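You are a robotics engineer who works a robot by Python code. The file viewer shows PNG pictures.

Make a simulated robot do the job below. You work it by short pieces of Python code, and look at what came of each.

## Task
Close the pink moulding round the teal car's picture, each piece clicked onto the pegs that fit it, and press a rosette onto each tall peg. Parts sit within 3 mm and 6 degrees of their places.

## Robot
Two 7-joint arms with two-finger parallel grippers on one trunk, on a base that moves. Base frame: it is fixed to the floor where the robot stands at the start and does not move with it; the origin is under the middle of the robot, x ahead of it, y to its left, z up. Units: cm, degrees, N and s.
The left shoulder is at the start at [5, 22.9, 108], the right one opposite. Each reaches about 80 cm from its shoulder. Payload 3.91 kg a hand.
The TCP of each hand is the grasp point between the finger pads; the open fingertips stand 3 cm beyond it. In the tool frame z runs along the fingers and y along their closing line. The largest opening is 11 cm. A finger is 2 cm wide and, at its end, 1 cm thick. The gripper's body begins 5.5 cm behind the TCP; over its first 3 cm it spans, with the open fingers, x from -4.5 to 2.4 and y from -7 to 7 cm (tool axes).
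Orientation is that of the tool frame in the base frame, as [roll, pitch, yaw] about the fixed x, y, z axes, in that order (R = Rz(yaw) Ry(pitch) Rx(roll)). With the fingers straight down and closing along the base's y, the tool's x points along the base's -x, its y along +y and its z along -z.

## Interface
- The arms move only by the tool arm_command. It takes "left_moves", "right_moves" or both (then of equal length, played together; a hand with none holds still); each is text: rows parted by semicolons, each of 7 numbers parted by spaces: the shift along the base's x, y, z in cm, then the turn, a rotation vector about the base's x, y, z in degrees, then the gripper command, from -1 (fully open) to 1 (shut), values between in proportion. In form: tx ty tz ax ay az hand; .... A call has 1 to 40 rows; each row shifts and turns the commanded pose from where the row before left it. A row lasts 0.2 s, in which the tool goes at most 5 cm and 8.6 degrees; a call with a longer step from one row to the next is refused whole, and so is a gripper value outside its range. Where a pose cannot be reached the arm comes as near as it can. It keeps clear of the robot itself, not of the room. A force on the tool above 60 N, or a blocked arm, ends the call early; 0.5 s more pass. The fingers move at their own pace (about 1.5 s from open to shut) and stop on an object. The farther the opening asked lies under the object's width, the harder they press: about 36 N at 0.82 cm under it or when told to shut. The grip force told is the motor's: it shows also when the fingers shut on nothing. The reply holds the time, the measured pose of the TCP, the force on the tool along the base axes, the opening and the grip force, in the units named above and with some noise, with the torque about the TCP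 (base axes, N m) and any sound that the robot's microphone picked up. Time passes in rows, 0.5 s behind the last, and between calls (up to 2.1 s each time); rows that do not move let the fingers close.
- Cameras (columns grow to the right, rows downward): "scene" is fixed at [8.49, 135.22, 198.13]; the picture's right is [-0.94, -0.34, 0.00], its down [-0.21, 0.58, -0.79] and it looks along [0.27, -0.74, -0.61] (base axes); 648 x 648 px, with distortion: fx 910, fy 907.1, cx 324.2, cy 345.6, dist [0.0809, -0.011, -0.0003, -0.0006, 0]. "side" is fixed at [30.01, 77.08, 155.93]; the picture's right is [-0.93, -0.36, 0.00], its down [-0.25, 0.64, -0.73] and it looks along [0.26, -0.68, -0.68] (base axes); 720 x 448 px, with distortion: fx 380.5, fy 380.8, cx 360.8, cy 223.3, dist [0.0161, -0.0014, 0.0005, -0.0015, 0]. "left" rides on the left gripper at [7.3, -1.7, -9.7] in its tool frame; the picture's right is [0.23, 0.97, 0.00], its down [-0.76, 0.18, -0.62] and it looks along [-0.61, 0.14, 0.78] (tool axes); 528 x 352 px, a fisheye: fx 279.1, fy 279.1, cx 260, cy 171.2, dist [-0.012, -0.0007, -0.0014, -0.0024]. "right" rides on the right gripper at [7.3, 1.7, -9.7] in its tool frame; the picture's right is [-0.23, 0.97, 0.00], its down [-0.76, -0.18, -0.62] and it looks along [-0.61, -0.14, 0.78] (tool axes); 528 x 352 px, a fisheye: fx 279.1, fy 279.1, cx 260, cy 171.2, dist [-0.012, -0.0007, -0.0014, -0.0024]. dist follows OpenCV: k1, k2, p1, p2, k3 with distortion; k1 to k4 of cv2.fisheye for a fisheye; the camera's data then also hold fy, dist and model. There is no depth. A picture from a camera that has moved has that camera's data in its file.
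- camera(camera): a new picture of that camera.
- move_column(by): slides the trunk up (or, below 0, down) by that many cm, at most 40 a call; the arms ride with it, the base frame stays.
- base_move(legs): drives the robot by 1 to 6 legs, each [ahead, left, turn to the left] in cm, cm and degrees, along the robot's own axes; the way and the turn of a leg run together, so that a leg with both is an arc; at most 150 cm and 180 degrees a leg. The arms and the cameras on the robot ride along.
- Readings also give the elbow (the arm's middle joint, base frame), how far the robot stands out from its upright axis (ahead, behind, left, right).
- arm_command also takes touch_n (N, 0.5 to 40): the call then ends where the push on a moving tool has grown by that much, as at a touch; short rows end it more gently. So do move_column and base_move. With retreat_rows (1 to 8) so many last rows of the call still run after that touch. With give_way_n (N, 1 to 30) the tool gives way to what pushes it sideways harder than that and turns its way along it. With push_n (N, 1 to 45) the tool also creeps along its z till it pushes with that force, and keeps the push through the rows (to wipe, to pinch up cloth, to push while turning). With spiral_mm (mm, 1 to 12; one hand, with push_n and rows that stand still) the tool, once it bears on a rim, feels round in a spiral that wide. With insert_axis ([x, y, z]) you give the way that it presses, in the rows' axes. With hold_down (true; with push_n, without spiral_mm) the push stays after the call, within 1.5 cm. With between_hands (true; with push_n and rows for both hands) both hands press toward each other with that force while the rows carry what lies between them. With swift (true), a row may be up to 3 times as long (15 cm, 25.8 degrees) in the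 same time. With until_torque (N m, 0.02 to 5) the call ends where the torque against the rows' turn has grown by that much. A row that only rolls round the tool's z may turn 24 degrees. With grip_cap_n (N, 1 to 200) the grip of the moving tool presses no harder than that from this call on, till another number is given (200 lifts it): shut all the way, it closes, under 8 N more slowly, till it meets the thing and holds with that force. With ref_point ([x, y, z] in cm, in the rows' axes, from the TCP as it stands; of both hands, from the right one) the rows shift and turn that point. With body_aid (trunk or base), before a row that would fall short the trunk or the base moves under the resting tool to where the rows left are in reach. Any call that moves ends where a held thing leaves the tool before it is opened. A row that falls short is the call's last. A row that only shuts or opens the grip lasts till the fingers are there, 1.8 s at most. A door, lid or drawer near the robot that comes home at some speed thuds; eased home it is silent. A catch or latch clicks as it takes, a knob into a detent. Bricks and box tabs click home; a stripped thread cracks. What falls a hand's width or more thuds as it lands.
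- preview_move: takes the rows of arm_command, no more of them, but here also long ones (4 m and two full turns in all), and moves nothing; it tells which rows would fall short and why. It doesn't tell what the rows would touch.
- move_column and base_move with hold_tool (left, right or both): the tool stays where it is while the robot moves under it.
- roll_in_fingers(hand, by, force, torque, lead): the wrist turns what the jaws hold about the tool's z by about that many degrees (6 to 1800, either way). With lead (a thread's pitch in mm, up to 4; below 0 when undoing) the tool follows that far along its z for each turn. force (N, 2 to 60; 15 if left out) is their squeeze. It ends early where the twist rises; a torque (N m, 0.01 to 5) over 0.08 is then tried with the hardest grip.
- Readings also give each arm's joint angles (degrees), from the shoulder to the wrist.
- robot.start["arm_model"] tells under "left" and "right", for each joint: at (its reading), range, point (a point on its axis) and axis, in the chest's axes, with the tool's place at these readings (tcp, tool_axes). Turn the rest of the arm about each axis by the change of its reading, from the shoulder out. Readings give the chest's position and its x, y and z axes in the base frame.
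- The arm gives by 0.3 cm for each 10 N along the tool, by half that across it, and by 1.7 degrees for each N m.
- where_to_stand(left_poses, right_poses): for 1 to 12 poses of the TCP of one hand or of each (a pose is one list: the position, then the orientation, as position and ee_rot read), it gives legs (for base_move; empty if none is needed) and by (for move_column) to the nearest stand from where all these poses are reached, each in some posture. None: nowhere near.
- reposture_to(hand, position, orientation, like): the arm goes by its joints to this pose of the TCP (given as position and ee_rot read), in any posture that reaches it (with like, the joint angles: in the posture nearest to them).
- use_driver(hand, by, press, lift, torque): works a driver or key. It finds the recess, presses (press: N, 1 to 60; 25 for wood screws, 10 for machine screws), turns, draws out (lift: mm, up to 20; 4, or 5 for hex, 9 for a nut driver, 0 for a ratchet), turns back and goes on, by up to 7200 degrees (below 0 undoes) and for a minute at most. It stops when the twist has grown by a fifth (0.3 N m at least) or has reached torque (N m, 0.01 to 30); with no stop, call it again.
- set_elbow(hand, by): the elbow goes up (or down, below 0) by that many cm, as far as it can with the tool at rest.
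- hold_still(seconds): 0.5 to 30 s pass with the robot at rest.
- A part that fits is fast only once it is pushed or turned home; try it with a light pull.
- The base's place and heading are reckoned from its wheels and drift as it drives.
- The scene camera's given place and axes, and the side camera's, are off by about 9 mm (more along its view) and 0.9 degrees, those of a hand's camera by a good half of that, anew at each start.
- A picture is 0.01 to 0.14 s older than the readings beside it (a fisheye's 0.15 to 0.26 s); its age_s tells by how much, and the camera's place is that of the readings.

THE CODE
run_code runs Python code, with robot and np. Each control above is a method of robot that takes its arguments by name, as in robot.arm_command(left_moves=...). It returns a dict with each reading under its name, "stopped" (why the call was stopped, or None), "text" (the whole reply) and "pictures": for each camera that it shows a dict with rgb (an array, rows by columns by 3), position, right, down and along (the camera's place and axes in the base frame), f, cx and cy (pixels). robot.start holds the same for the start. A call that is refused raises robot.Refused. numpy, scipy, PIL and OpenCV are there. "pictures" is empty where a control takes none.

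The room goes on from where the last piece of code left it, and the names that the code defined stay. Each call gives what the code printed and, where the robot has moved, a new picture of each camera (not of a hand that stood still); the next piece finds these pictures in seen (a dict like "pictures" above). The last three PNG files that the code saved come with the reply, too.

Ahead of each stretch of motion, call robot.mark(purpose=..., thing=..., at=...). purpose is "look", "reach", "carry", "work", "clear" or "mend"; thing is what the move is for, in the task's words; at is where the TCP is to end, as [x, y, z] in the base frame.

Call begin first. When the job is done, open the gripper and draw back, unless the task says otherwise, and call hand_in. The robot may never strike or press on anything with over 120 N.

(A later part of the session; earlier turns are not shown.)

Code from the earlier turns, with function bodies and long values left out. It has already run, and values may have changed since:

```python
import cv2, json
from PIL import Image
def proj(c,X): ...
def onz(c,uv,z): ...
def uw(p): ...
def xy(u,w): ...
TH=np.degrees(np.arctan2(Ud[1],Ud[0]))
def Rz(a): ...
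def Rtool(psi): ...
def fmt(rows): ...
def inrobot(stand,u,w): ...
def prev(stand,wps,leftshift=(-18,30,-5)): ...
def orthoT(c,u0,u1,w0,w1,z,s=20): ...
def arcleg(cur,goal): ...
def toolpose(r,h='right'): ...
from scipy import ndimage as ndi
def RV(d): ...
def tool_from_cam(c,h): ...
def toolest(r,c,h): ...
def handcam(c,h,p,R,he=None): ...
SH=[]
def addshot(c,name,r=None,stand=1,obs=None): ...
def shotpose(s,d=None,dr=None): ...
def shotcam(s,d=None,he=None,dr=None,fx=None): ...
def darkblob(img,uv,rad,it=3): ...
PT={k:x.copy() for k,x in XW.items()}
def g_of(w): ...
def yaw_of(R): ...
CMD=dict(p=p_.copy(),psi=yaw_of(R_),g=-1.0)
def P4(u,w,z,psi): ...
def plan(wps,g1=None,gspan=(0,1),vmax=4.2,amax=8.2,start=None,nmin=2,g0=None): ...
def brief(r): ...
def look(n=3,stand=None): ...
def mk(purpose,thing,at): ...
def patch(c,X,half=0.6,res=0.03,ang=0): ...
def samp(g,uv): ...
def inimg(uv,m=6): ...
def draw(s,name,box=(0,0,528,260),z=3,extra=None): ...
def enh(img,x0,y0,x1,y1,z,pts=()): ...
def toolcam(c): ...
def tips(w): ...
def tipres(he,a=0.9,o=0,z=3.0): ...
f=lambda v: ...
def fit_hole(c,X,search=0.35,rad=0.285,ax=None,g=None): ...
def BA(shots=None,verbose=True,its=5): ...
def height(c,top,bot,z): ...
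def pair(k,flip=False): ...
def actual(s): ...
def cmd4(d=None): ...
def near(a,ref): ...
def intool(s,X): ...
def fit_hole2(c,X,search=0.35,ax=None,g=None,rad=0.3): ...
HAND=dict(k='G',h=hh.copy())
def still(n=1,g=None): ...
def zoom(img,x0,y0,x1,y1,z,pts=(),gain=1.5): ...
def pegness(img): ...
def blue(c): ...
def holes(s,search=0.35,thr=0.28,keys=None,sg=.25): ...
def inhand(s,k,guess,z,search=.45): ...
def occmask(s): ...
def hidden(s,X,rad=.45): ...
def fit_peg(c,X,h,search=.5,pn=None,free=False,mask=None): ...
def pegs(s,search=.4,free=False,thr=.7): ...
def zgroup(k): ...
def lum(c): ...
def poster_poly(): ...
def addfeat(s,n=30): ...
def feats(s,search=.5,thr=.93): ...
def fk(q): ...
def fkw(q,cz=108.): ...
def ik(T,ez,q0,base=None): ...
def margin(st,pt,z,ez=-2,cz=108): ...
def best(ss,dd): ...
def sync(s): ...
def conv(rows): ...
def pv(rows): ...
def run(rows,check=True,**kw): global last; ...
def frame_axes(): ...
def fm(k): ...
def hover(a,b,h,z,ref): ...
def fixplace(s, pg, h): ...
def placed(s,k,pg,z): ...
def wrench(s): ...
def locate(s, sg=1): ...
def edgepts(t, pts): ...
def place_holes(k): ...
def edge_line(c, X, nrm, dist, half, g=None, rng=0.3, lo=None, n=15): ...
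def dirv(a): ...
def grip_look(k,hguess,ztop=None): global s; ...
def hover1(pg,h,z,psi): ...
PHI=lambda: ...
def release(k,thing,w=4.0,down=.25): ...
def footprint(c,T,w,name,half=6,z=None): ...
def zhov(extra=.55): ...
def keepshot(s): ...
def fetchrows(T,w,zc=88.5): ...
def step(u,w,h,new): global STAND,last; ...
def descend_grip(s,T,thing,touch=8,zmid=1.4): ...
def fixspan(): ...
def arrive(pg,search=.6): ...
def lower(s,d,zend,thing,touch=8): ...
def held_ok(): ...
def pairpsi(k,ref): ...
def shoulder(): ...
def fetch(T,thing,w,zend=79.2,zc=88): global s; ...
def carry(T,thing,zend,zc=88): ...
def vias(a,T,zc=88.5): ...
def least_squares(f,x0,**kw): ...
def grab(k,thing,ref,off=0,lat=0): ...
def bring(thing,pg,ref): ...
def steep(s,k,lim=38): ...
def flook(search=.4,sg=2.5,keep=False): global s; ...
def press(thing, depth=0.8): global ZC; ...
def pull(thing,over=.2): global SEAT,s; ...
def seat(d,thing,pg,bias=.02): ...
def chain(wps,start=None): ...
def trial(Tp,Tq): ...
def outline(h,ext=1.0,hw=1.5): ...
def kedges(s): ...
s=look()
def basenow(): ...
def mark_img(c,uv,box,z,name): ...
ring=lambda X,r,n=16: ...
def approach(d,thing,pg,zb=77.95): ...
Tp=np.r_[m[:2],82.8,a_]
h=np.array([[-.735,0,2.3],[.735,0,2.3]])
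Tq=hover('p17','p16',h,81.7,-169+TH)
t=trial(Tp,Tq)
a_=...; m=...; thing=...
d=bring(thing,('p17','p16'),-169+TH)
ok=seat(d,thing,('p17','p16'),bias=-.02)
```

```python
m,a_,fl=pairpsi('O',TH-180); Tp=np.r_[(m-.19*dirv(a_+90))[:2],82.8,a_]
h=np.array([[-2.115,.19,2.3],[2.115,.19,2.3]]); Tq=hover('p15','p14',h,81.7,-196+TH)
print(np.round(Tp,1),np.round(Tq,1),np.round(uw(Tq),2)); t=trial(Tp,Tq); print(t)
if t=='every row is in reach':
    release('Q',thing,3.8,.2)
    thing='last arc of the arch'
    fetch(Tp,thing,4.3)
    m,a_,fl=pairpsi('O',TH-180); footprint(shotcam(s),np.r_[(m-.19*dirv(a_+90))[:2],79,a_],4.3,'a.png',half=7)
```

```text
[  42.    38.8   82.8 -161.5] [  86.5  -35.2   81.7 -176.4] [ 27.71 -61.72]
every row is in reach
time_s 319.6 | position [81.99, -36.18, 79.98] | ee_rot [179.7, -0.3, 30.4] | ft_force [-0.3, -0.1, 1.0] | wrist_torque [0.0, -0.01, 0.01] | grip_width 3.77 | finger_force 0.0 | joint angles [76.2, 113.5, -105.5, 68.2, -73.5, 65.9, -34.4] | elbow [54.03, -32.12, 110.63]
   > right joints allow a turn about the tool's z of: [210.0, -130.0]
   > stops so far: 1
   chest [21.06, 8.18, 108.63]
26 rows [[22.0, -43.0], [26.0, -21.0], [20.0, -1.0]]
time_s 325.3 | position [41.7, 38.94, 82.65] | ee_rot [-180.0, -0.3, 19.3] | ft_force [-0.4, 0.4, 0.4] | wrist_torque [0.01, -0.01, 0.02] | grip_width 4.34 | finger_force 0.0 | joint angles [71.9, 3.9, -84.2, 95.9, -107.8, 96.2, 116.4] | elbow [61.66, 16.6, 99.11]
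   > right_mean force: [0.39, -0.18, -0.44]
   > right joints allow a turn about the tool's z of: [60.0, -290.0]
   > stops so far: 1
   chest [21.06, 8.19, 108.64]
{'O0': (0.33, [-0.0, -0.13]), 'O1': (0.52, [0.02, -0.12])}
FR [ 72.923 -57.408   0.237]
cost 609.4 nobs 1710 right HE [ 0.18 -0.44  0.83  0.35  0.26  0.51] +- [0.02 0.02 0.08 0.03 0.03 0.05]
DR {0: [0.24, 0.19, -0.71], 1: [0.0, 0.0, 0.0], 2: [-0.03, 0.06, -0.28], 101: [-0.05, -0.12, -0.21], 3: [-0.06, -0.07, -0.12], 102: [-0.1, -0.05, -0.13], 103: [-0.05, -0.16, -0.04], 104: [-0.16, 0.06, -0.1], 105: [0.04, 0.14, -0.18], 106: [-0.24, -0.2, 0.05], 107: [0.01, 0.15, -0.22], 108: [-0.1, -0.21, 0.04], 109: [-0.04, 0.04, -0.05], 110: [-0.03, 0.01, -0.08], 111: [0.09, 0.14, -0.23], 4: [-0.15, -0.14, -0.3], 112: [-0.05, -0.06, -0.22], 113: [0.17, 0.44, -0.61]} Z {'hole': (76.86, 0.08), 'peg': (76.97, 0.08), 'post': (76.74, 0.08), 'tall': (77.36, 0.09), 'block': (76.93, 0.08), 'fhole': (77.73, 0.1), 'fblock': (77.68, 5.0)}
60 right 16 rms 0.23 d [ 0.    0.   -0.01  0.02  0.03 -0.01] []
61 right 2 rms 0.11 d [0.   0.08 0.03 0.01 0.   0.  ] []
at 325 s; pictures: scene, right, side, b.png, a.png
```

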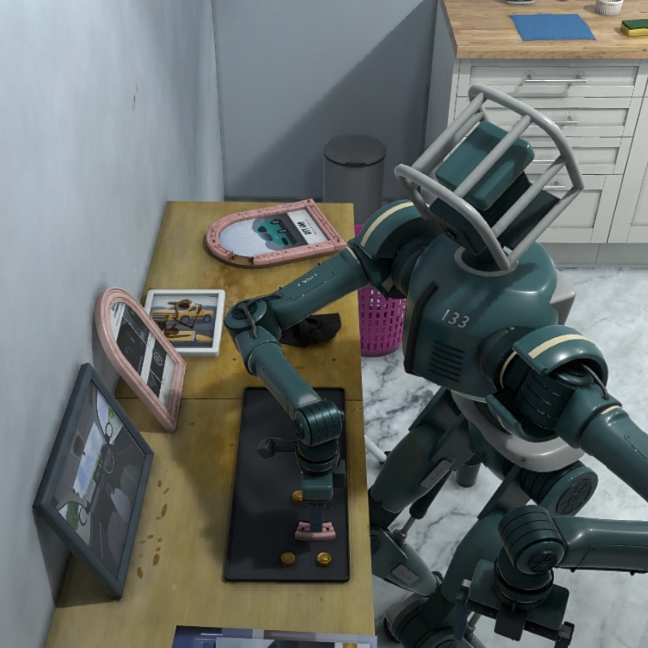

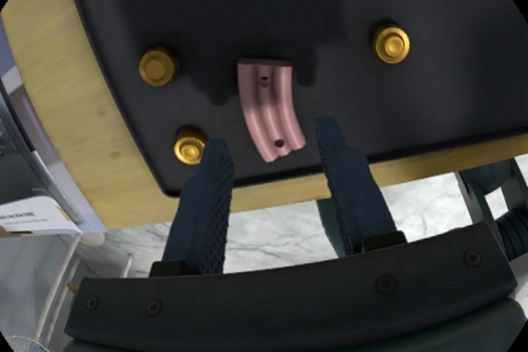

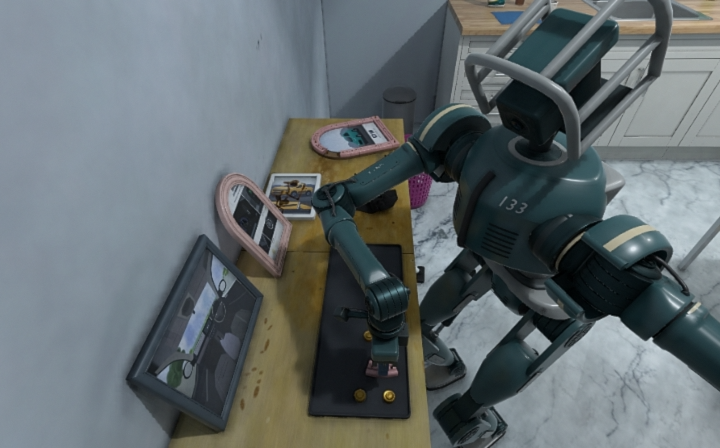

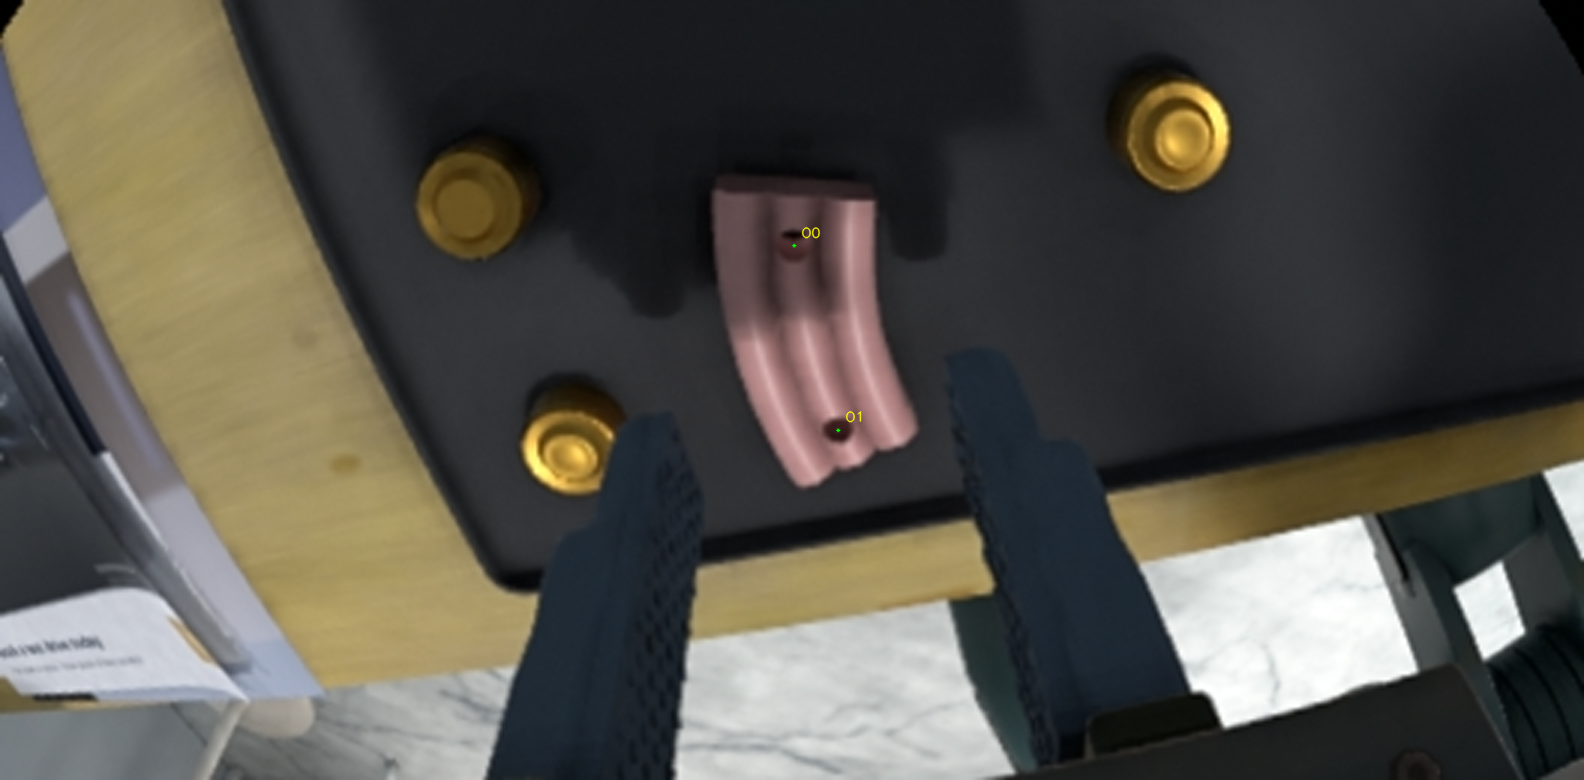

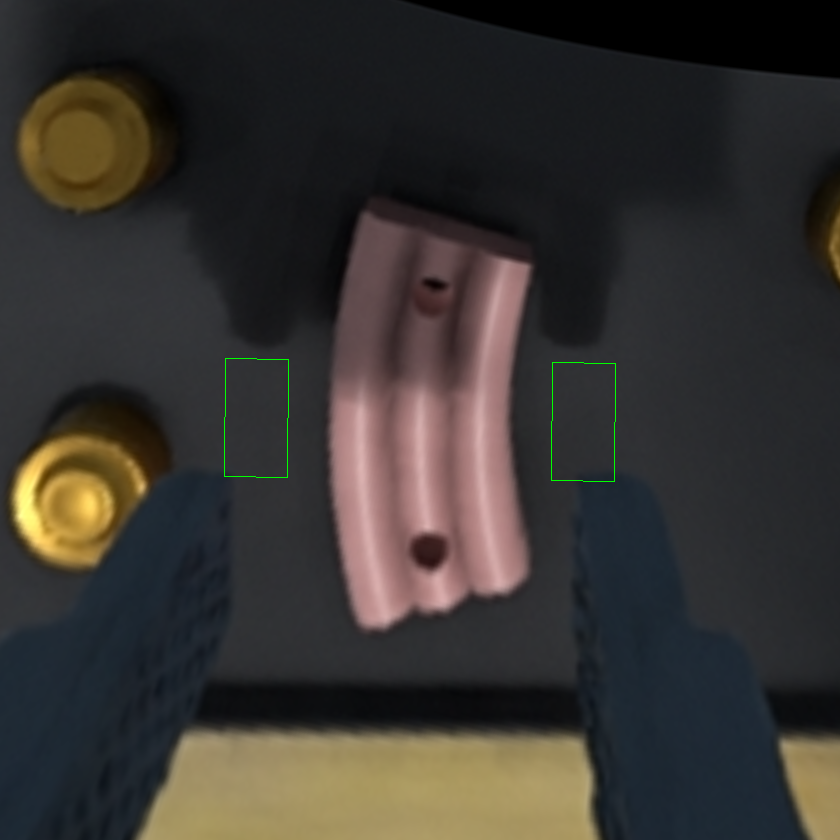

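```python
sO=s
grab('O',thing,TH-180,0,-.19)
d=bring(thing,('p15','p14'),-196+TH)
```

```text
time_s 327.7 | position [41.84, 39.11, 79.03] | ee_rot [-179.9, -0.3, 18.3] | ft_force [-0.6, -0.2, 0.1] | wrist_torque [0.0, -0.01, 0.01] | grip_width 2.99 | finger_force 35.8 | joint angles [68.9, 4.0, -87.1, 93.7, -111.2, 92.7, 115.9] | elbow [61.25, 16.1, 97.42]
   > right_mean force: [-0.27, -0.11, -0.15]
   > right joints allow a turn about the tool's z of: [70.0, -290.0]
   > stops so far: 1
   chest [21.05, 8.19, 108.64]
O [-2.117  0.174  2.336] 0.58 0.33 [284.27 181.52]
O [ 2.621 -0.279  2.336] 0.33 0.32 [253.71 102.94]
0 landmarks; d [0. 0. 0. 0. 0. 0.] span 4.759 4.2308428325731615 actual-cmd [-0.01 -0.04  0.02 -0.5 ]
Traceback (most recent call last):
  File "code114", line 2, in <module>
    grab('O',thing,TH-180,0,-.19)
    ~~~~^^^^^^^^^^^^^^^^^^^^^^^^^
  File "code68", line 28, in grab
    assert 2.7<last['right_grip_width']<3.4 and abs(np.linalg.norm(HAND['h'][0]-HAND['h'][1])-SPAN[k])<.15
           ^^^^^^^^^^^^^^^^^^^^^^^^^^^^^^^^^^^^^^^^^^^^^^^^^^^^^^^^^^^^^^^^^^^^^^^^^^^^^^^^^^^^^^^^^^^^^^^
AssertionError
at 328 s; pictures: scene, right, side, b.png
```

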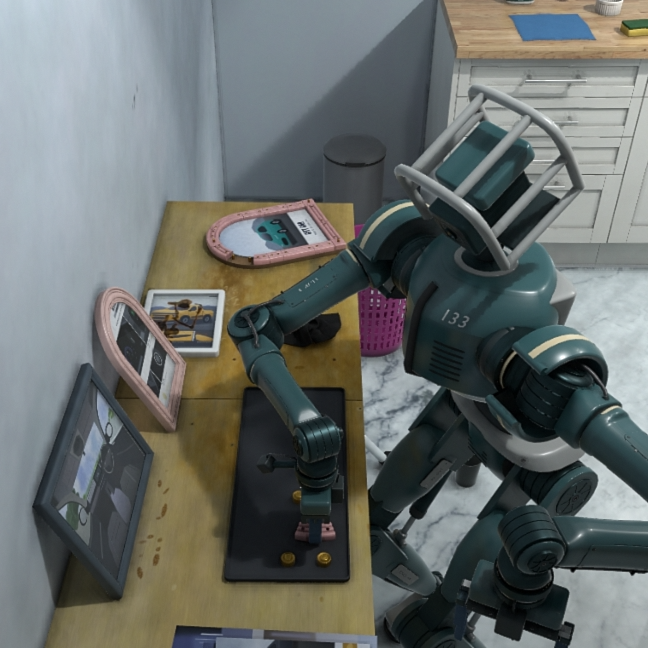

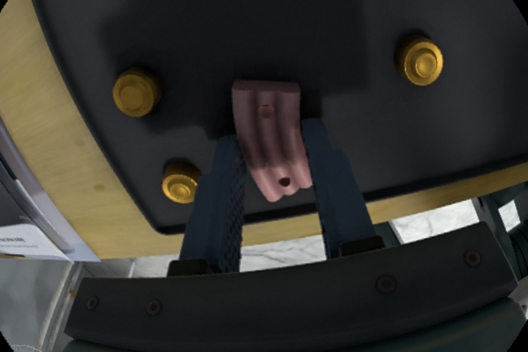

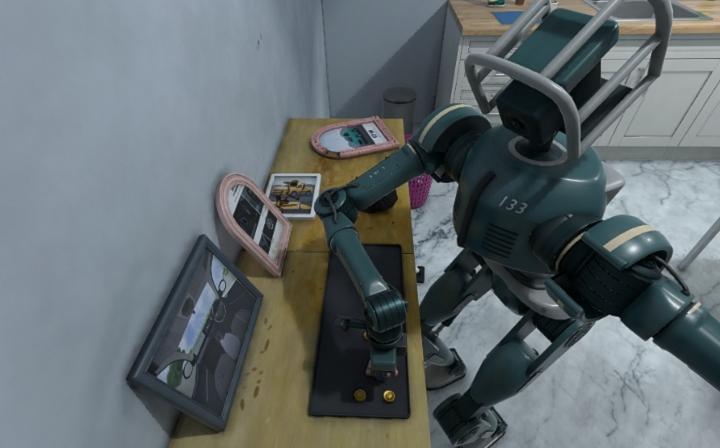

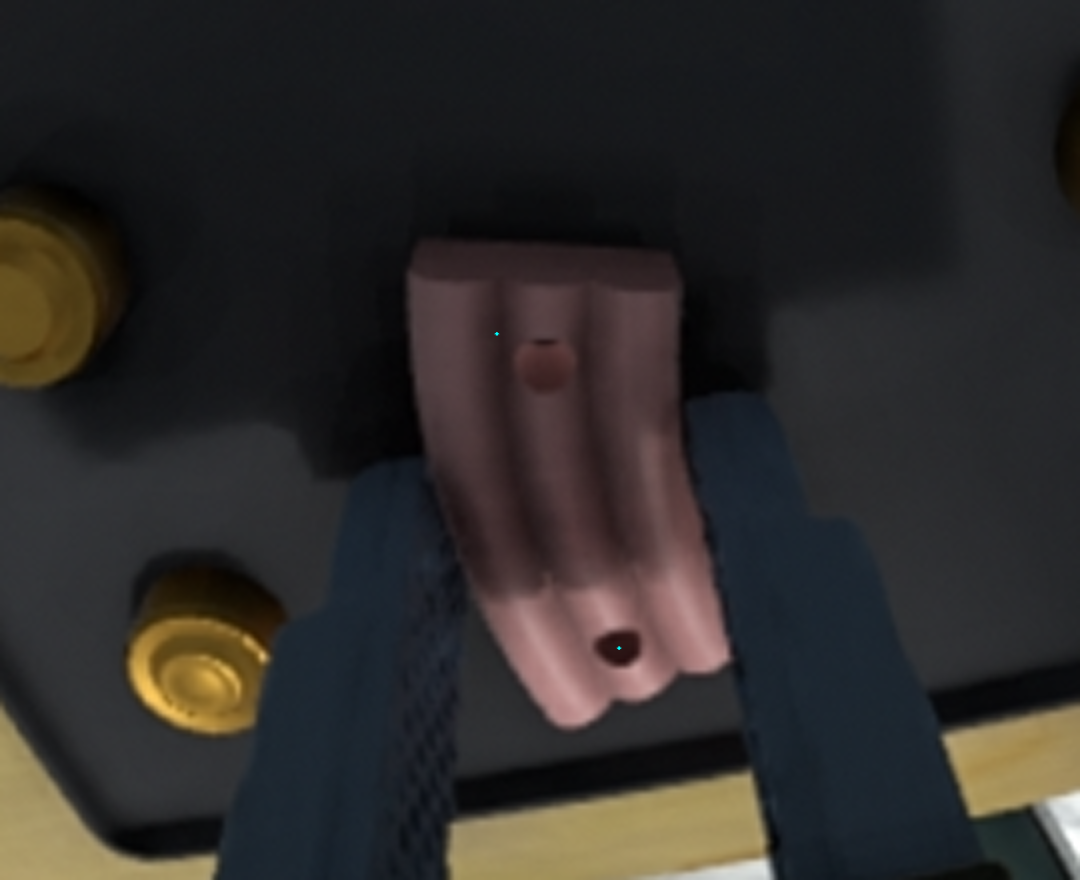

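```python
sOg=s; c=toolcam(s['c']); z_=HAND['h'][0,2]
X=onz(c,np.array([[266.0,111.1]]),z_); print(X)
HAND['h'][1]=np.ravel(X); fixspan(); print(HAND['h'])
s['held']=(outline(HAND['h']),(z_,z_+1.2)); sync(s)
d=bring(thing,('p15','p14'),-196+TH)
```

```text
[[2.10474982 0.15196685 2.33593965]]
[[-2.12603329  0.17444681  2.33593965]
 [ 2.10474982  0.15196685  2.33593965]]
[  86.53  -35.18   81.74 -176.69]
26 rows [[20.0, -1.0], [26.0, -21.0], [24.0, -43.0]]
time_s 333.6 | position [86.92, -34.45, 81.65] | ee_rot [179.7, -0.3, 3.9] | ft_force [0.1, 0.4, -1.0] | wrist_torque [0.0, 0.01, -0.01] | grip_width 2.98 | finger_force 36.0 | joint angles [71.1, 104.7, -99.2, 57.5, -70.5, 69.5, -9.4] | elbow [58.53, -29.76, 110.34]
   > right_mean force: [0.22, 0.04, -0.14]
   > right joints allow a turn about the tool's z of: [180.0, -160.0]
   > stops so far: 1
   chest [21.1, 8.23, 108.75]
located with 20 points, rms 0.60 d [ 0.09  0.02  0.07  0.07 -0.04 -0.14]
located with 20 points, rms 0.59 d [ 0.09  0.02  0.07  0.07 -0.04 -0.14]
19 poster points [] {'hI1': (0.5, [-0.01, 0.03])}
FR [ 72.924 -57.407   0.237]
cost 660.9 nobs 1750 right HE [ 0.18 -0.44  0.83  0.35  0.26  0.51] +- [0.02 0.02 0.08 0.03 0.03 0.05]
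DR {0: [0.24, 0.19, -0.71], 1: [0.0, 0.0, 0.0], 2: [-0.03, 0.06, -0.28], 101: [-0.04, -0.11, -0.22], 3: [-0.06, -0.07, -0.12], 102: [-0.11, -0.05, -0.12], 103: [-0.05, -0.16, -0.04], 104: [-0.16, 0.06, -0.1], 105: [0.05, 0.15, -0.19], 106: [-0.24, -0.19, 0.05], 107: [0.01, 0.15, -0.22], 108: [-0.1, -0.2, 0.04], 109: [-0.04, 0.05, -0.05], 110: [-0.03, 0.02, -0.08], 111: [0.1, 0.15, -0.24], 4: [-0.15, -0.14, -0.3], 112: [-0.04, -0.06, -0.22], 113: [0.17, 0.44, -0.61], 114: [-0.06, -0.05, -0.33]} Z {'hole': (76.86, 0.08), 'peg': (76.97, 0.08), 'post': (76.73, 0.08), 'tall': (77.36, 0.09), 'block': (76.93, 0.08), 'fhole': (77.73, 0.1), 'fblock': (77.68, 5.0)}
63 right 20 rms 0.49 d [-0.   -0.    0.06  0.01 -0.04 -0.  ] [('f10', 1.1), ('f14', 1.6)]
fix [-0.2   -0.178  0.    -0.26 ] actual-cmd [ 0.18  0.19 -0.    0.26]
O [-2.115  0.187  2.336] 0.55 0.32 [284.5  181.45]
O [2.115 0.153 2.336] 0.56 0.32 [265.97 110.89]
at 334 s; pictures: scene, right, side, a.png
```

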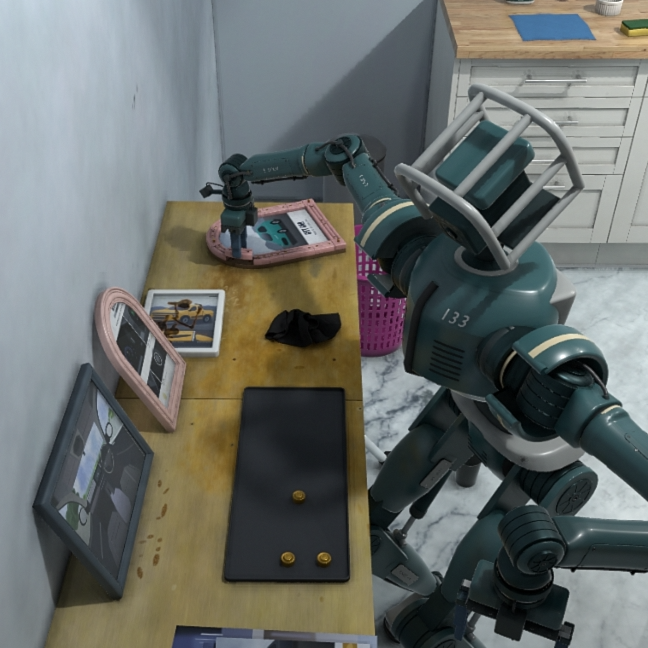

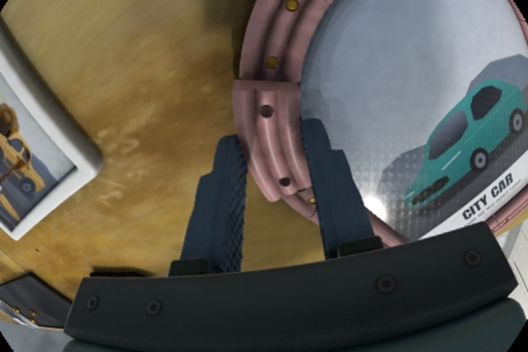

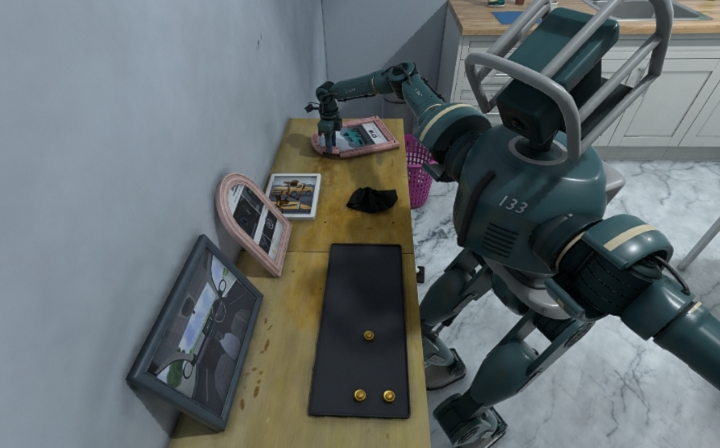

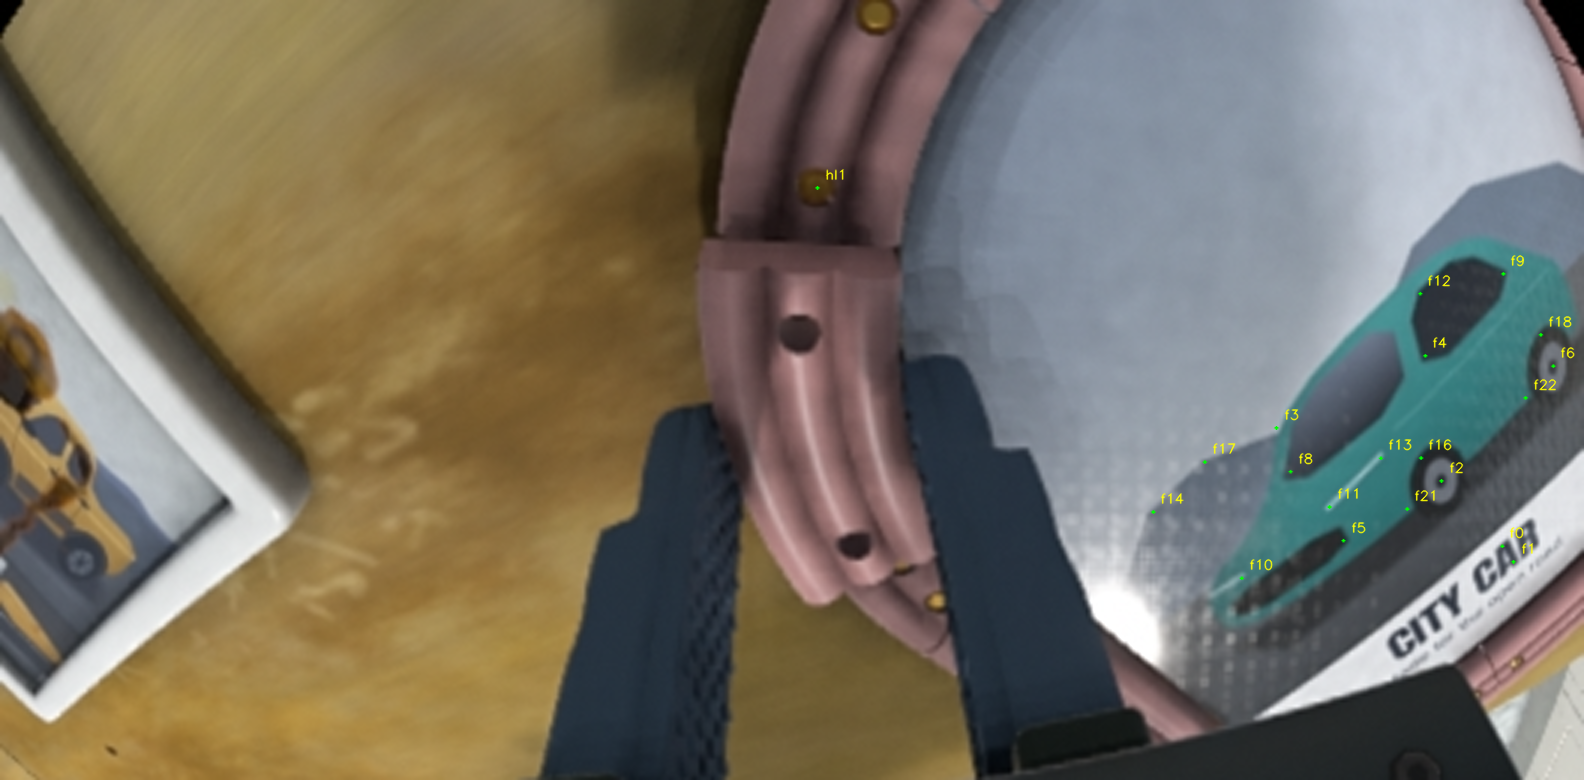

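```python
HAND['h'][:,:2]=[[-2.116,.181],[2.113,.153]]
d=fixplace(s,('p15','p14'),HAND['h']); d[:3]+=-.03*dirv(CMD['psi']+90); print(d)
d=approach(d,thing,('p15','p14'))
```

```text
[-0.21050928 -0.14475289  0.         -0.33505831]
time_s 334.3 | position [86.48, -34.73, 81.55] | ee_rot [179.7, -0.3, 3.3] | ft_force [0.2, 0.3, -0.4] | wrist_torque [0.03, 0.0, 0.0] | grip_width 2.98 | finger_force 36.1 | joint angles [71.0, 105.0, -99.7, 57.7, -70.2, 69.1, -9.1] | elbow [58.65, -29.82, 110.29]
   > right joints allow a turn about the tool's z of: [180.0, -160.0]
   > stops so far: 1
   chest [21.1, 8.22, 108.75]
located with 19 points, rms 0.27 d [ 0.2   0.27  0.06  0.14 -0.08  0.04]
located with 19 points, rms 0.30 d [ 0.2   0.25  0.04  0.14 -0.03  0.01]
18 poster points [] {'hI1': (0.49, [-0.0, 0.04])}
z 81.61 fix [-0.023 -0.111  0.     0.175] in tool [-0.029  0.11   0.   ]
at 334 s; pictures: scene, side
```

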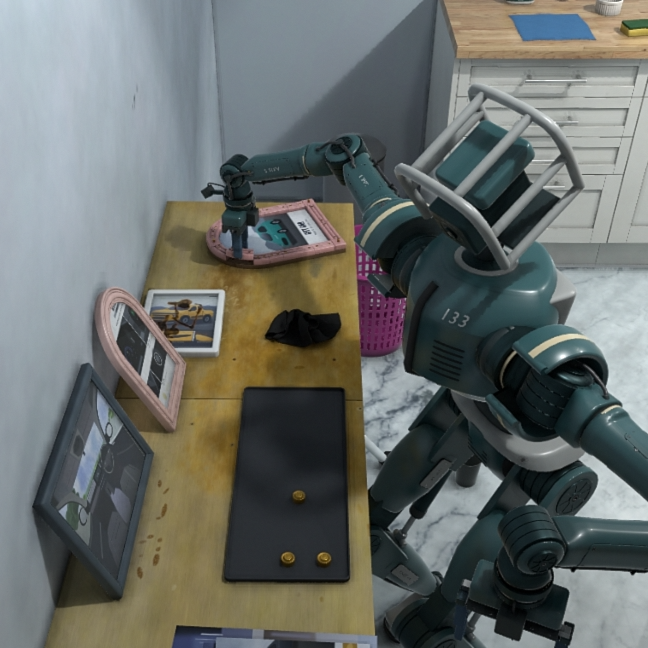

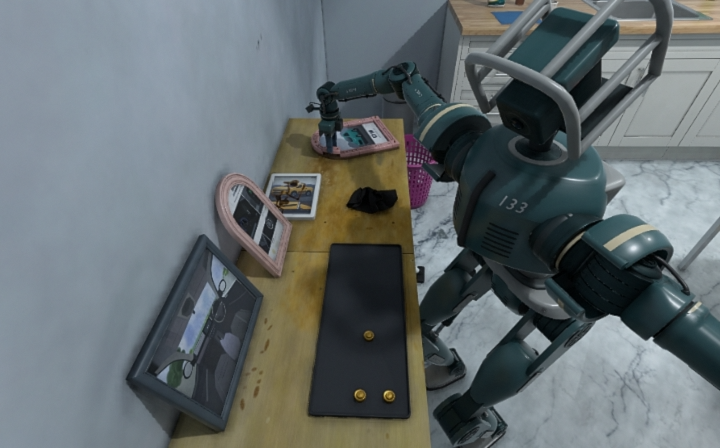

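```python
for i in range(2):
    flook(sg=3); d=fixplace(s,('p15','p14'),HAND['h']); R=Rtool(actual(s)[3]); print('z',round(actual(s)[2],2),'fix',np.round(d,3),'in tool',np.round(np.r_[d[:2],0]@R,3))
c=shotcam(s)
uv2=proj(c,np.vstack([ring(PT[k],.325) for k in('hI0','hI1','hQ0','hQ1')]))
mark_img(s['c'],uv2,(245,0,320,80),12,'a.png'); mark_img(s['c'],uv2,(280,170,340,225),14,'b.png')
```

```text
located with 19 points, rms 0.27 d [ 0.2   0.27  0.06  0.14 -0.08  0.04]
located with 19 points, rms 0.31 d [ 0.2   0.25  0.04  0.14 -0.03  0.01]
18 poster points [] {'hI1': (0.48, [0.0, 0.04])}
z 81.61 fix [-0.021 -0.11   0.     0.172] in tool [-0.027  0.109  0.   ]
located with 19 points, rms 0.27 d [ 0.21  0.27  0.06  0.15 -0.08  0.04]
located with 19 points, rms 0.30 d [ 0.2   0.25  0.04  0.15 -0.03  0.01]
18 poster points [] {'hI1': (0.49, [0.0, 0.04])}
z 81.61 fix [-0.024 -0.112  0.     0.177] in tool [-0.03   0.111  0.   ]
at 334 s; pictures: a.png, b.png
```

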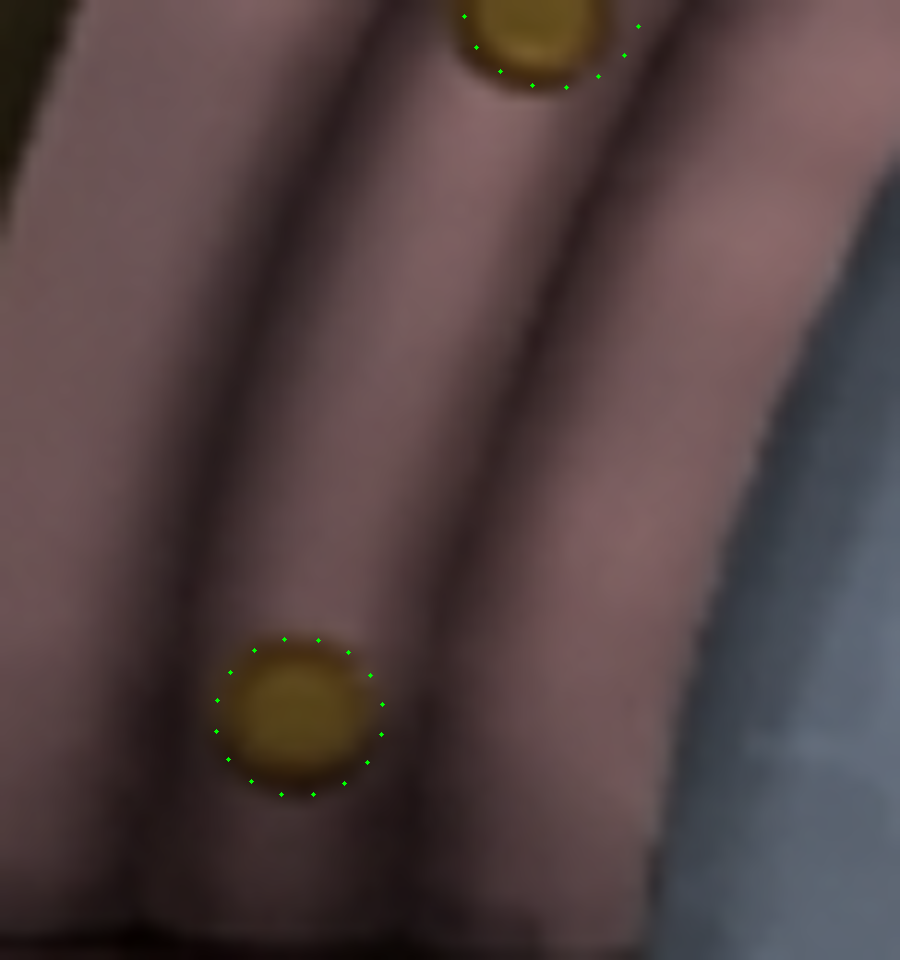

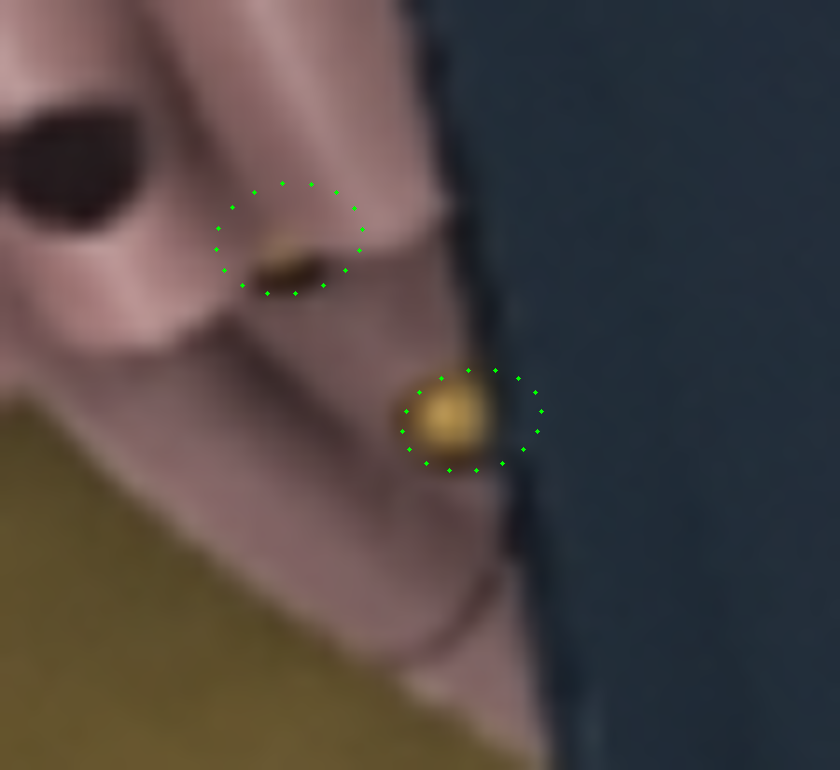

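```python
d=np.r_[R@np.array([-.025,.05,0]),.15]
ok=seat(d,thing,('p15','p14'),bias=0); print(ok)
```

```text
time_s 336.1 | position [86.56, -34.55, 79.99] | ee_rot [179.8, -0.6, 3.4] | ft_force [1.0, 0.7, 1.2] | wrist_torque [0.0, -0.07, 0.0] | grip_width 2.98 | finger_force 36.3 | joint angles [70.9, 104.0, -102.8, 56.9, -67.8, 66.3, -10.0] | elbow [58.85, -29.57, 110.06]
   > right joints allow a turn about the tool's z of: [180.0, -160.0]
   > stops so far: 1
   chest [21.1, 8.24, 108.75]
located with 17 points, rms 0.75 d [ 0.17  0.08  0.11  0.13 -0.09 -0.12]
located with 17 points, rms 0.74 d [ 0.18  0.08  0.11  0.13 -0.09 -0.12]
16 poster points [] {}
lowered to 80.19 (wanted 80.14) fix [ 0.044 -0.05   0.     0.25 ]
time_s 337.4 | position [86.43, -34.78, 79.86] | ee_rot [179.9, -0.7, 3.4] | ft_force [3.6, 0.5, 19.7] | wrist_torque [0.15, 0.11, 0.08] | grip_width 2.98 | finger_force 35.9 | joint angles [70.9, 103.4, -103.6, 55.9, -66.7, 66.0, -10.8] | elbow [59.17, -29.34, 110.2]
   > right_mean force: [3.36, 0.29, 20.32]
   > right joints allow a turn about the tool's z of: [180.0, -160.0]
   > heard: snap
   > stops so far: 1
   chest [20.99, 8.41, 108.69]
located with 17 points, rms 0.83 d [ 0.3   0.2   0.1   0.16 -0.07 -0.17]
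located with 17 points, rms 0.82 d [ 0.3   0.2   0.1   0.16 -0.07 -0.17]
16 poster points [] {}
F tool [  3.9  -0.4 -19.7] contact at x,y [-1.11 -0.74]
top of the piece at 77.76
time_s 338.7 | position [86.39, -34.78, 79.86] | ee_rot [-180.0, -0.4, 3.5] | ft_force [0.0, 0.7, -5.8] | wrist_torque [0.14, -0.16, 0.06] | grip_width 2.98 | finger_force 36.3 | joint angles [70.5, 103.9, -102.7, 56.9, -67.3, 66.3, -10.3] | elbow [58.86, -29.53, 109.69]
   > right_mean force: [0.56, 0.83, -5.4]
   > right joints allow a turn about the tool's z of: [180.0, -160.0]
   > stops so far: 1
   chest [21.01, 8.15, 108.72]
located with 18 points, rms 0.91 d [ 0.33  0.21  0.08  0.09 -0.12 -0.25]
located with 18 points, rms 0.89 d [ 0.33  0.21  0.08  0.09 -0.13 -0.25]
17 poster points [] {}
hand rose -0.00 by the readings, -0.02 against the board
pull -5.4
True
at 339 s; pictures: scene, right, side, b.png
```

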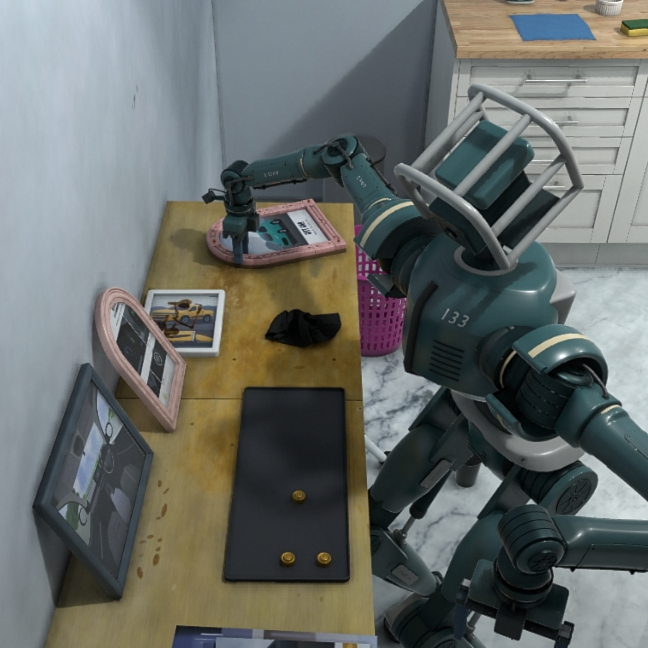

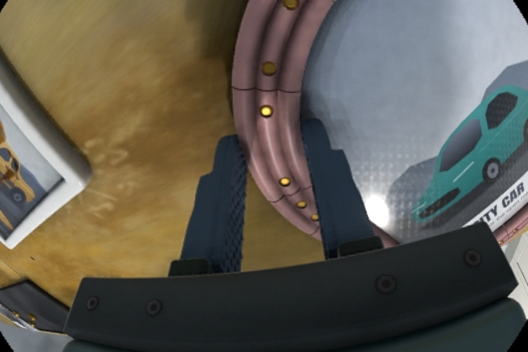

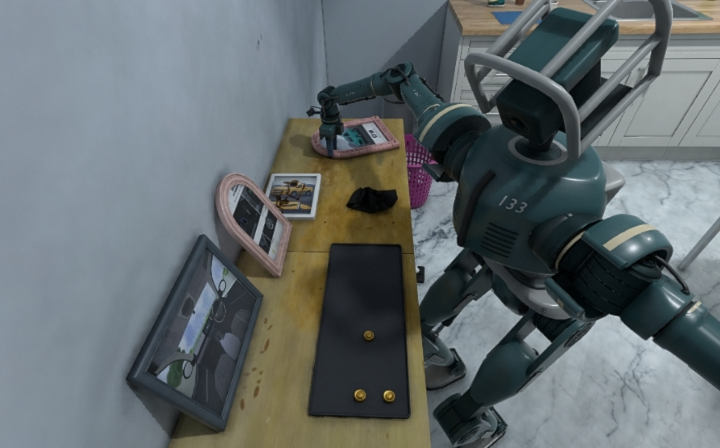

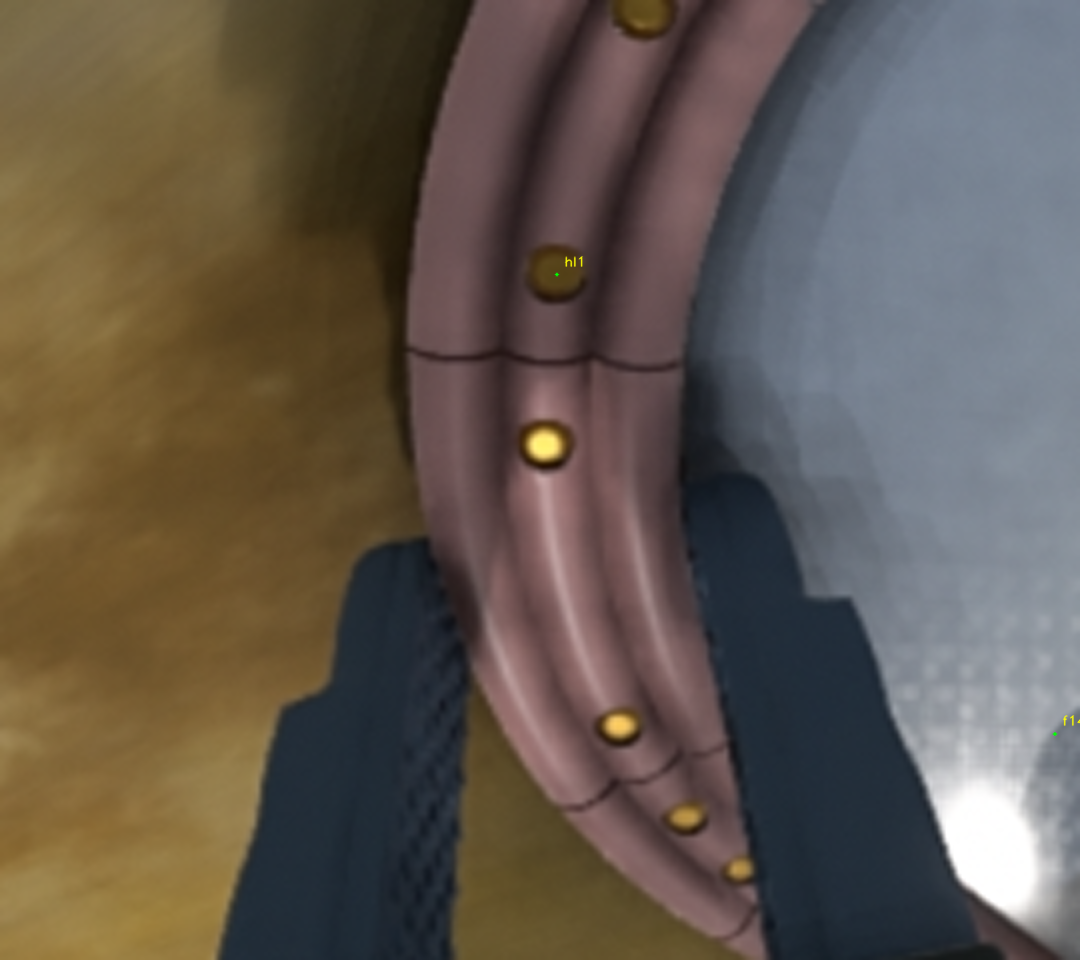

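```python
RO={'R1':xy(12.8,14.75)[:2],'R2':xy(14.4,28.3)[:2],'R3':xy(8.5,28.4)[:2]}
views=[]
for i,q in enumerate(SH):
    if q['name']!='right': continue
    c=shotcam(q)
    for k,p in RO.items():
        X=np.r_[p,76.8]; v=X-c['position']; dist=np.linalg.norm(v)
        if dist>26 or v@c['along']<.4*dist: continue
        uv=proj(c,np.vstack([ring(X,1.5)]))
        if (uv[:,0]<6).any() or (uv[:,0]>521).any() or (uv[:,1]<2).any() or (uv[:,1]>235).any(): continue
        views.append((i,k,round(dist,1),round(np.degrees(np.arccos(-v[2]/dist)))))
print(views)
tiles=[]
for i,k,_,_ in views:
    c=shotcam(SH[i]); u,w=uw(np.r_[RO[k],0])[:2]; o=orthoT(c,u-2.2,u+2.2,w-2.2,w+2.2,76.8,40).copy(); cv2.putText(o,'%d %s'%(i,k),(2,12),0,.45,(0,255,0),1); tiles.append(o)
while len(tiles)%8: tiles.append(np.zeros_like(tiles[0]))
Image.fromarray(np.vstack([np.hstack(tiles[j:j+8]) for j in range(0,len(tiles),8)])).save('a.png')
```

```text
[(21, 'R1', np.float64(18.1), 34), (21, 'R2', np.float64(24.5), 52), (21, 'R3', np.float64(22.4), 48), (22, 'R1', np.float64(15.3), 42), (33, 'R1', np.float64(20.1), 43), (36, 'R1', np.float64(16.6), 25), (37, 'R1', np.float64(13.3), 32), (39, 'R1', np.float64(15.5), 15), (39, 'R2', np.float64(19.4), 40), (40, 'R1', np.float64(11.9), 18), (40, 'R2', np.float64(16.6), 47), (48, 'R2', np.float64(22.1), 47), (48, 'R3', np.float64(22.8), 49), (49, 'R1', np.float64(11.7), 15), (49, 'R2', np.float64(20.0), 56), (54, 'R1', np.float64(20.3), 43), (55, 'R1', np.float64(20.4), 43), (56, 'R1', np.float64(17.8), 51), (58, 'R2', np.float64(15.8), 22), (58, 'R3', np.float64(17.9), 35), (59, 'R2', np.float64(12.8), 28), (59, 'R3', np.float64(15.5), 43), (61, 'R1', np.float64(17.0), 28), (61, 'R2', np.float64(16.7), 27), (61, 'R3', np.float64(18.7), 37), (62, 'R1',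 np.float64(13.9), 36), (62, 'R2', np.float64(13.6), 34), (62, 'R3', np.float64(16.1), 45)]
at 339 s; pictures: a.png
```

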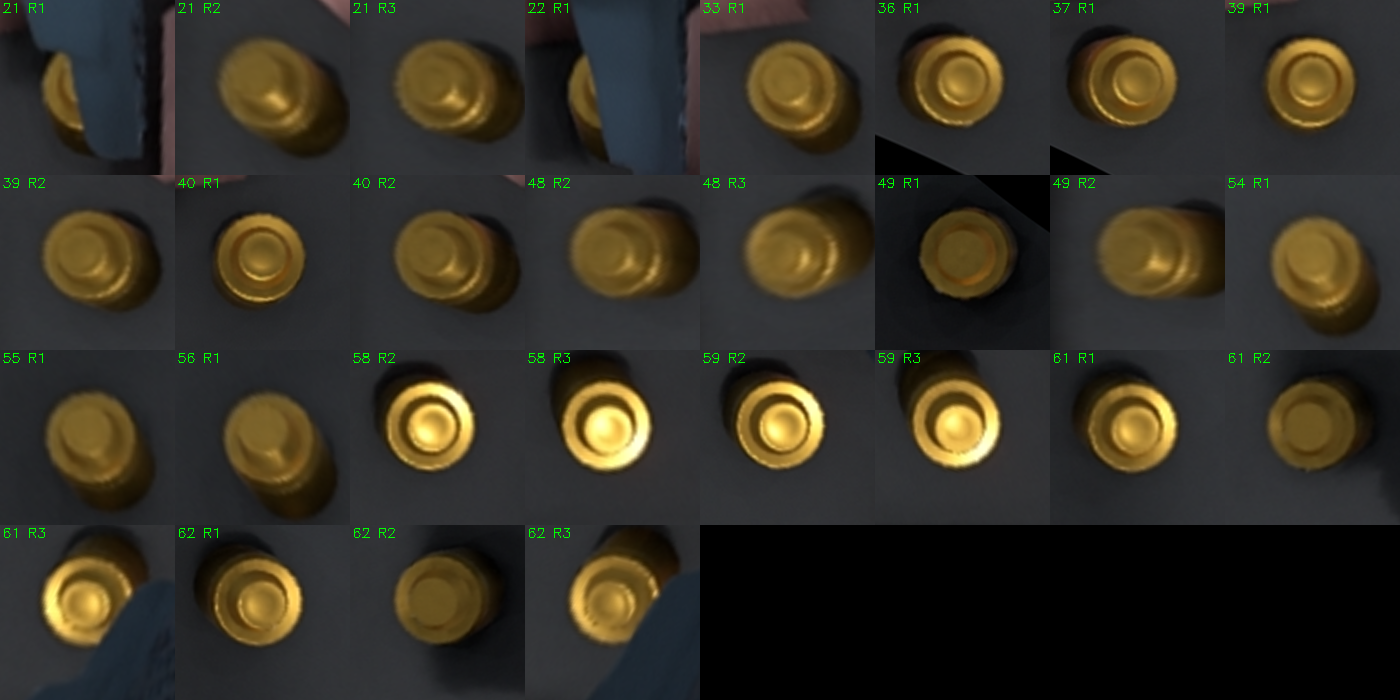

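```python
def rim_pts(c,X,r=1.1,rng=.28,n=48,g=None,minstep=6,angs=None):
    g=c['rgb'][...,:2].astype(np.float32).mean(-1)-.5*c['rgb'][...,2] if g is None else g
    rr=np.linspace(r-rng,r+rng,81); out=[]
    for t in (np.linspace(0,2*np.pi,n,endpoint=False) if angs is None else angs):
        e=np.array([np.cos(t),np.sin(t),0]); I=samp(g,proj(c,X+np.outer(rr,e))); dI=ndi.gaussian_filter1d(I,3,order=1); k=dI.argmin()
        if 3<k<77 and I[:k].max()-I[k:].min()>minstep: out.append(proj(c,(X+rr[k]*e)[None])[0])
    return np.array(out)
good=[(i,k) for i,k,_,an in views if an<=43 and (i,k) not in((21,'R1'),(22,'R1'),(61,'R3'))]
RK=list(RO); EP=[(shotcam(SH[i]),k,rim_pts(shotcam(SH[i]),np.r_[RO[k],76.8])) for i,k in good]
def f_(v):
    o=[]
    for j,(c,k,uv) in enumerate(EP):
        X=onz(c,uv,v[0]); cen=v[2+2*RK.index(k):4+2*RK.index(k)]+v[8+2*j:10+2*j]
        o+=[(np.linalg.norm(X[:,:2]-cen,axis=1)-v[1])/.03/np.sqrt(4),v[8+2*j:10+2*j]/.02]
    return np.concatenate(o)
so=least_squares(f_,np.r_[76.8,1.1,np.ravel([RO[k] for k in RK]),np.zeros(2*len(EP))],loss='soft_l1')
v=so.x; print('rim z',v[0],'r',v[1]); RZ,RR=v[:2]
for j,k in enumerate(RK): RO[k]=v[2+2*j:4+2*j].copy(); print(k,np.round(RO[k],3),np.round(uw(np.r_[RO[k],0]),2))
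print([(g_,np.round(v[8+2*j:10+2*j],2).tolist()) for j,g_ in enumerate(good)])
tiles=[]
for i,k in good:
    c=shotcam(SH[i]); X=np.r_[RO[k],RZ]; q=proj(c,X[None])[0].astype(int); x0,y0=max(q[0]-36,0),max(q[1]-36,0); z=4
    im=cv2.resize(c['rgb'][y0:y0+72,x0:x0+72],None,fx=z,fy=z,interpolation=cv2.INTER_CUBIC); im=np.pad(im,((0,288-im.shape[0]),(0,288-im.shape[1]),(0,0)))
    for P_,col in((ring(X,RR,24),(0,255,0)),(ring(np.r_[RO[k],75.66],RR,24),(255,0,0)),(ring(np.r_[RO[k],RZ+.3],.6,16),(0,0,255))):
        for p in proj(c,P_): cv2.circle(im,(int(round((p[0]-x0+.5)*z-.5)),int(round((p[1]-y0+.5)*z-.5))),1,col,-1)
    tiles.append(im)
while len(tiles)%5: tiles.append(np.zeros_like(tiles[0]))
Image.fromarray(np.vstack([np.hstack(tiles[j:j+5]) for j in range(0,len(tiles),5)])).save('a.png')
```

```text
rim z 76.61572009612442 r 1.1068645272408677
R1 [47.369 32.193] [12.97 14.77]
R2 [44.437 45.609] [14.62 28.4 ]
R3 [38.742 43.669] [ 8.61 28.45]
[((33, 'R1'), [-0.01, -0.01]), ((36, 'R1'), [0.0, 0.0]), ((37, 'R1'), [-0.0, 0.0]), ((39, 'R1'), [-0.01, 0.0]), ((39, 'R2'), [0.01, 0.02]), ((40, 'R1'), [0.0, -0.0]), ((49, 'R1'), [0.03, 0.01]), ((54, 'R1'), [-0.01, -0.01]), ((55, 'R1'), [-0.01, -0.01]), ((58, 'R2'), [-0.02, -0.01]), ((58, 'R3'), [0.01, 0.01]), ((59, 'R2'), [-0.01, -0.03]), ((59, 'R3'), [-0.01, -0.01]), ((61, 'R1'), [0.0, 0.02]), ((61, 'R2'), [0.01, 0.01]), ((62, 'R1'), [0.01, -0.0]), ((62, 'R2'), [0.01, 0.0])]
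at 339 s; pictures: a.png
```

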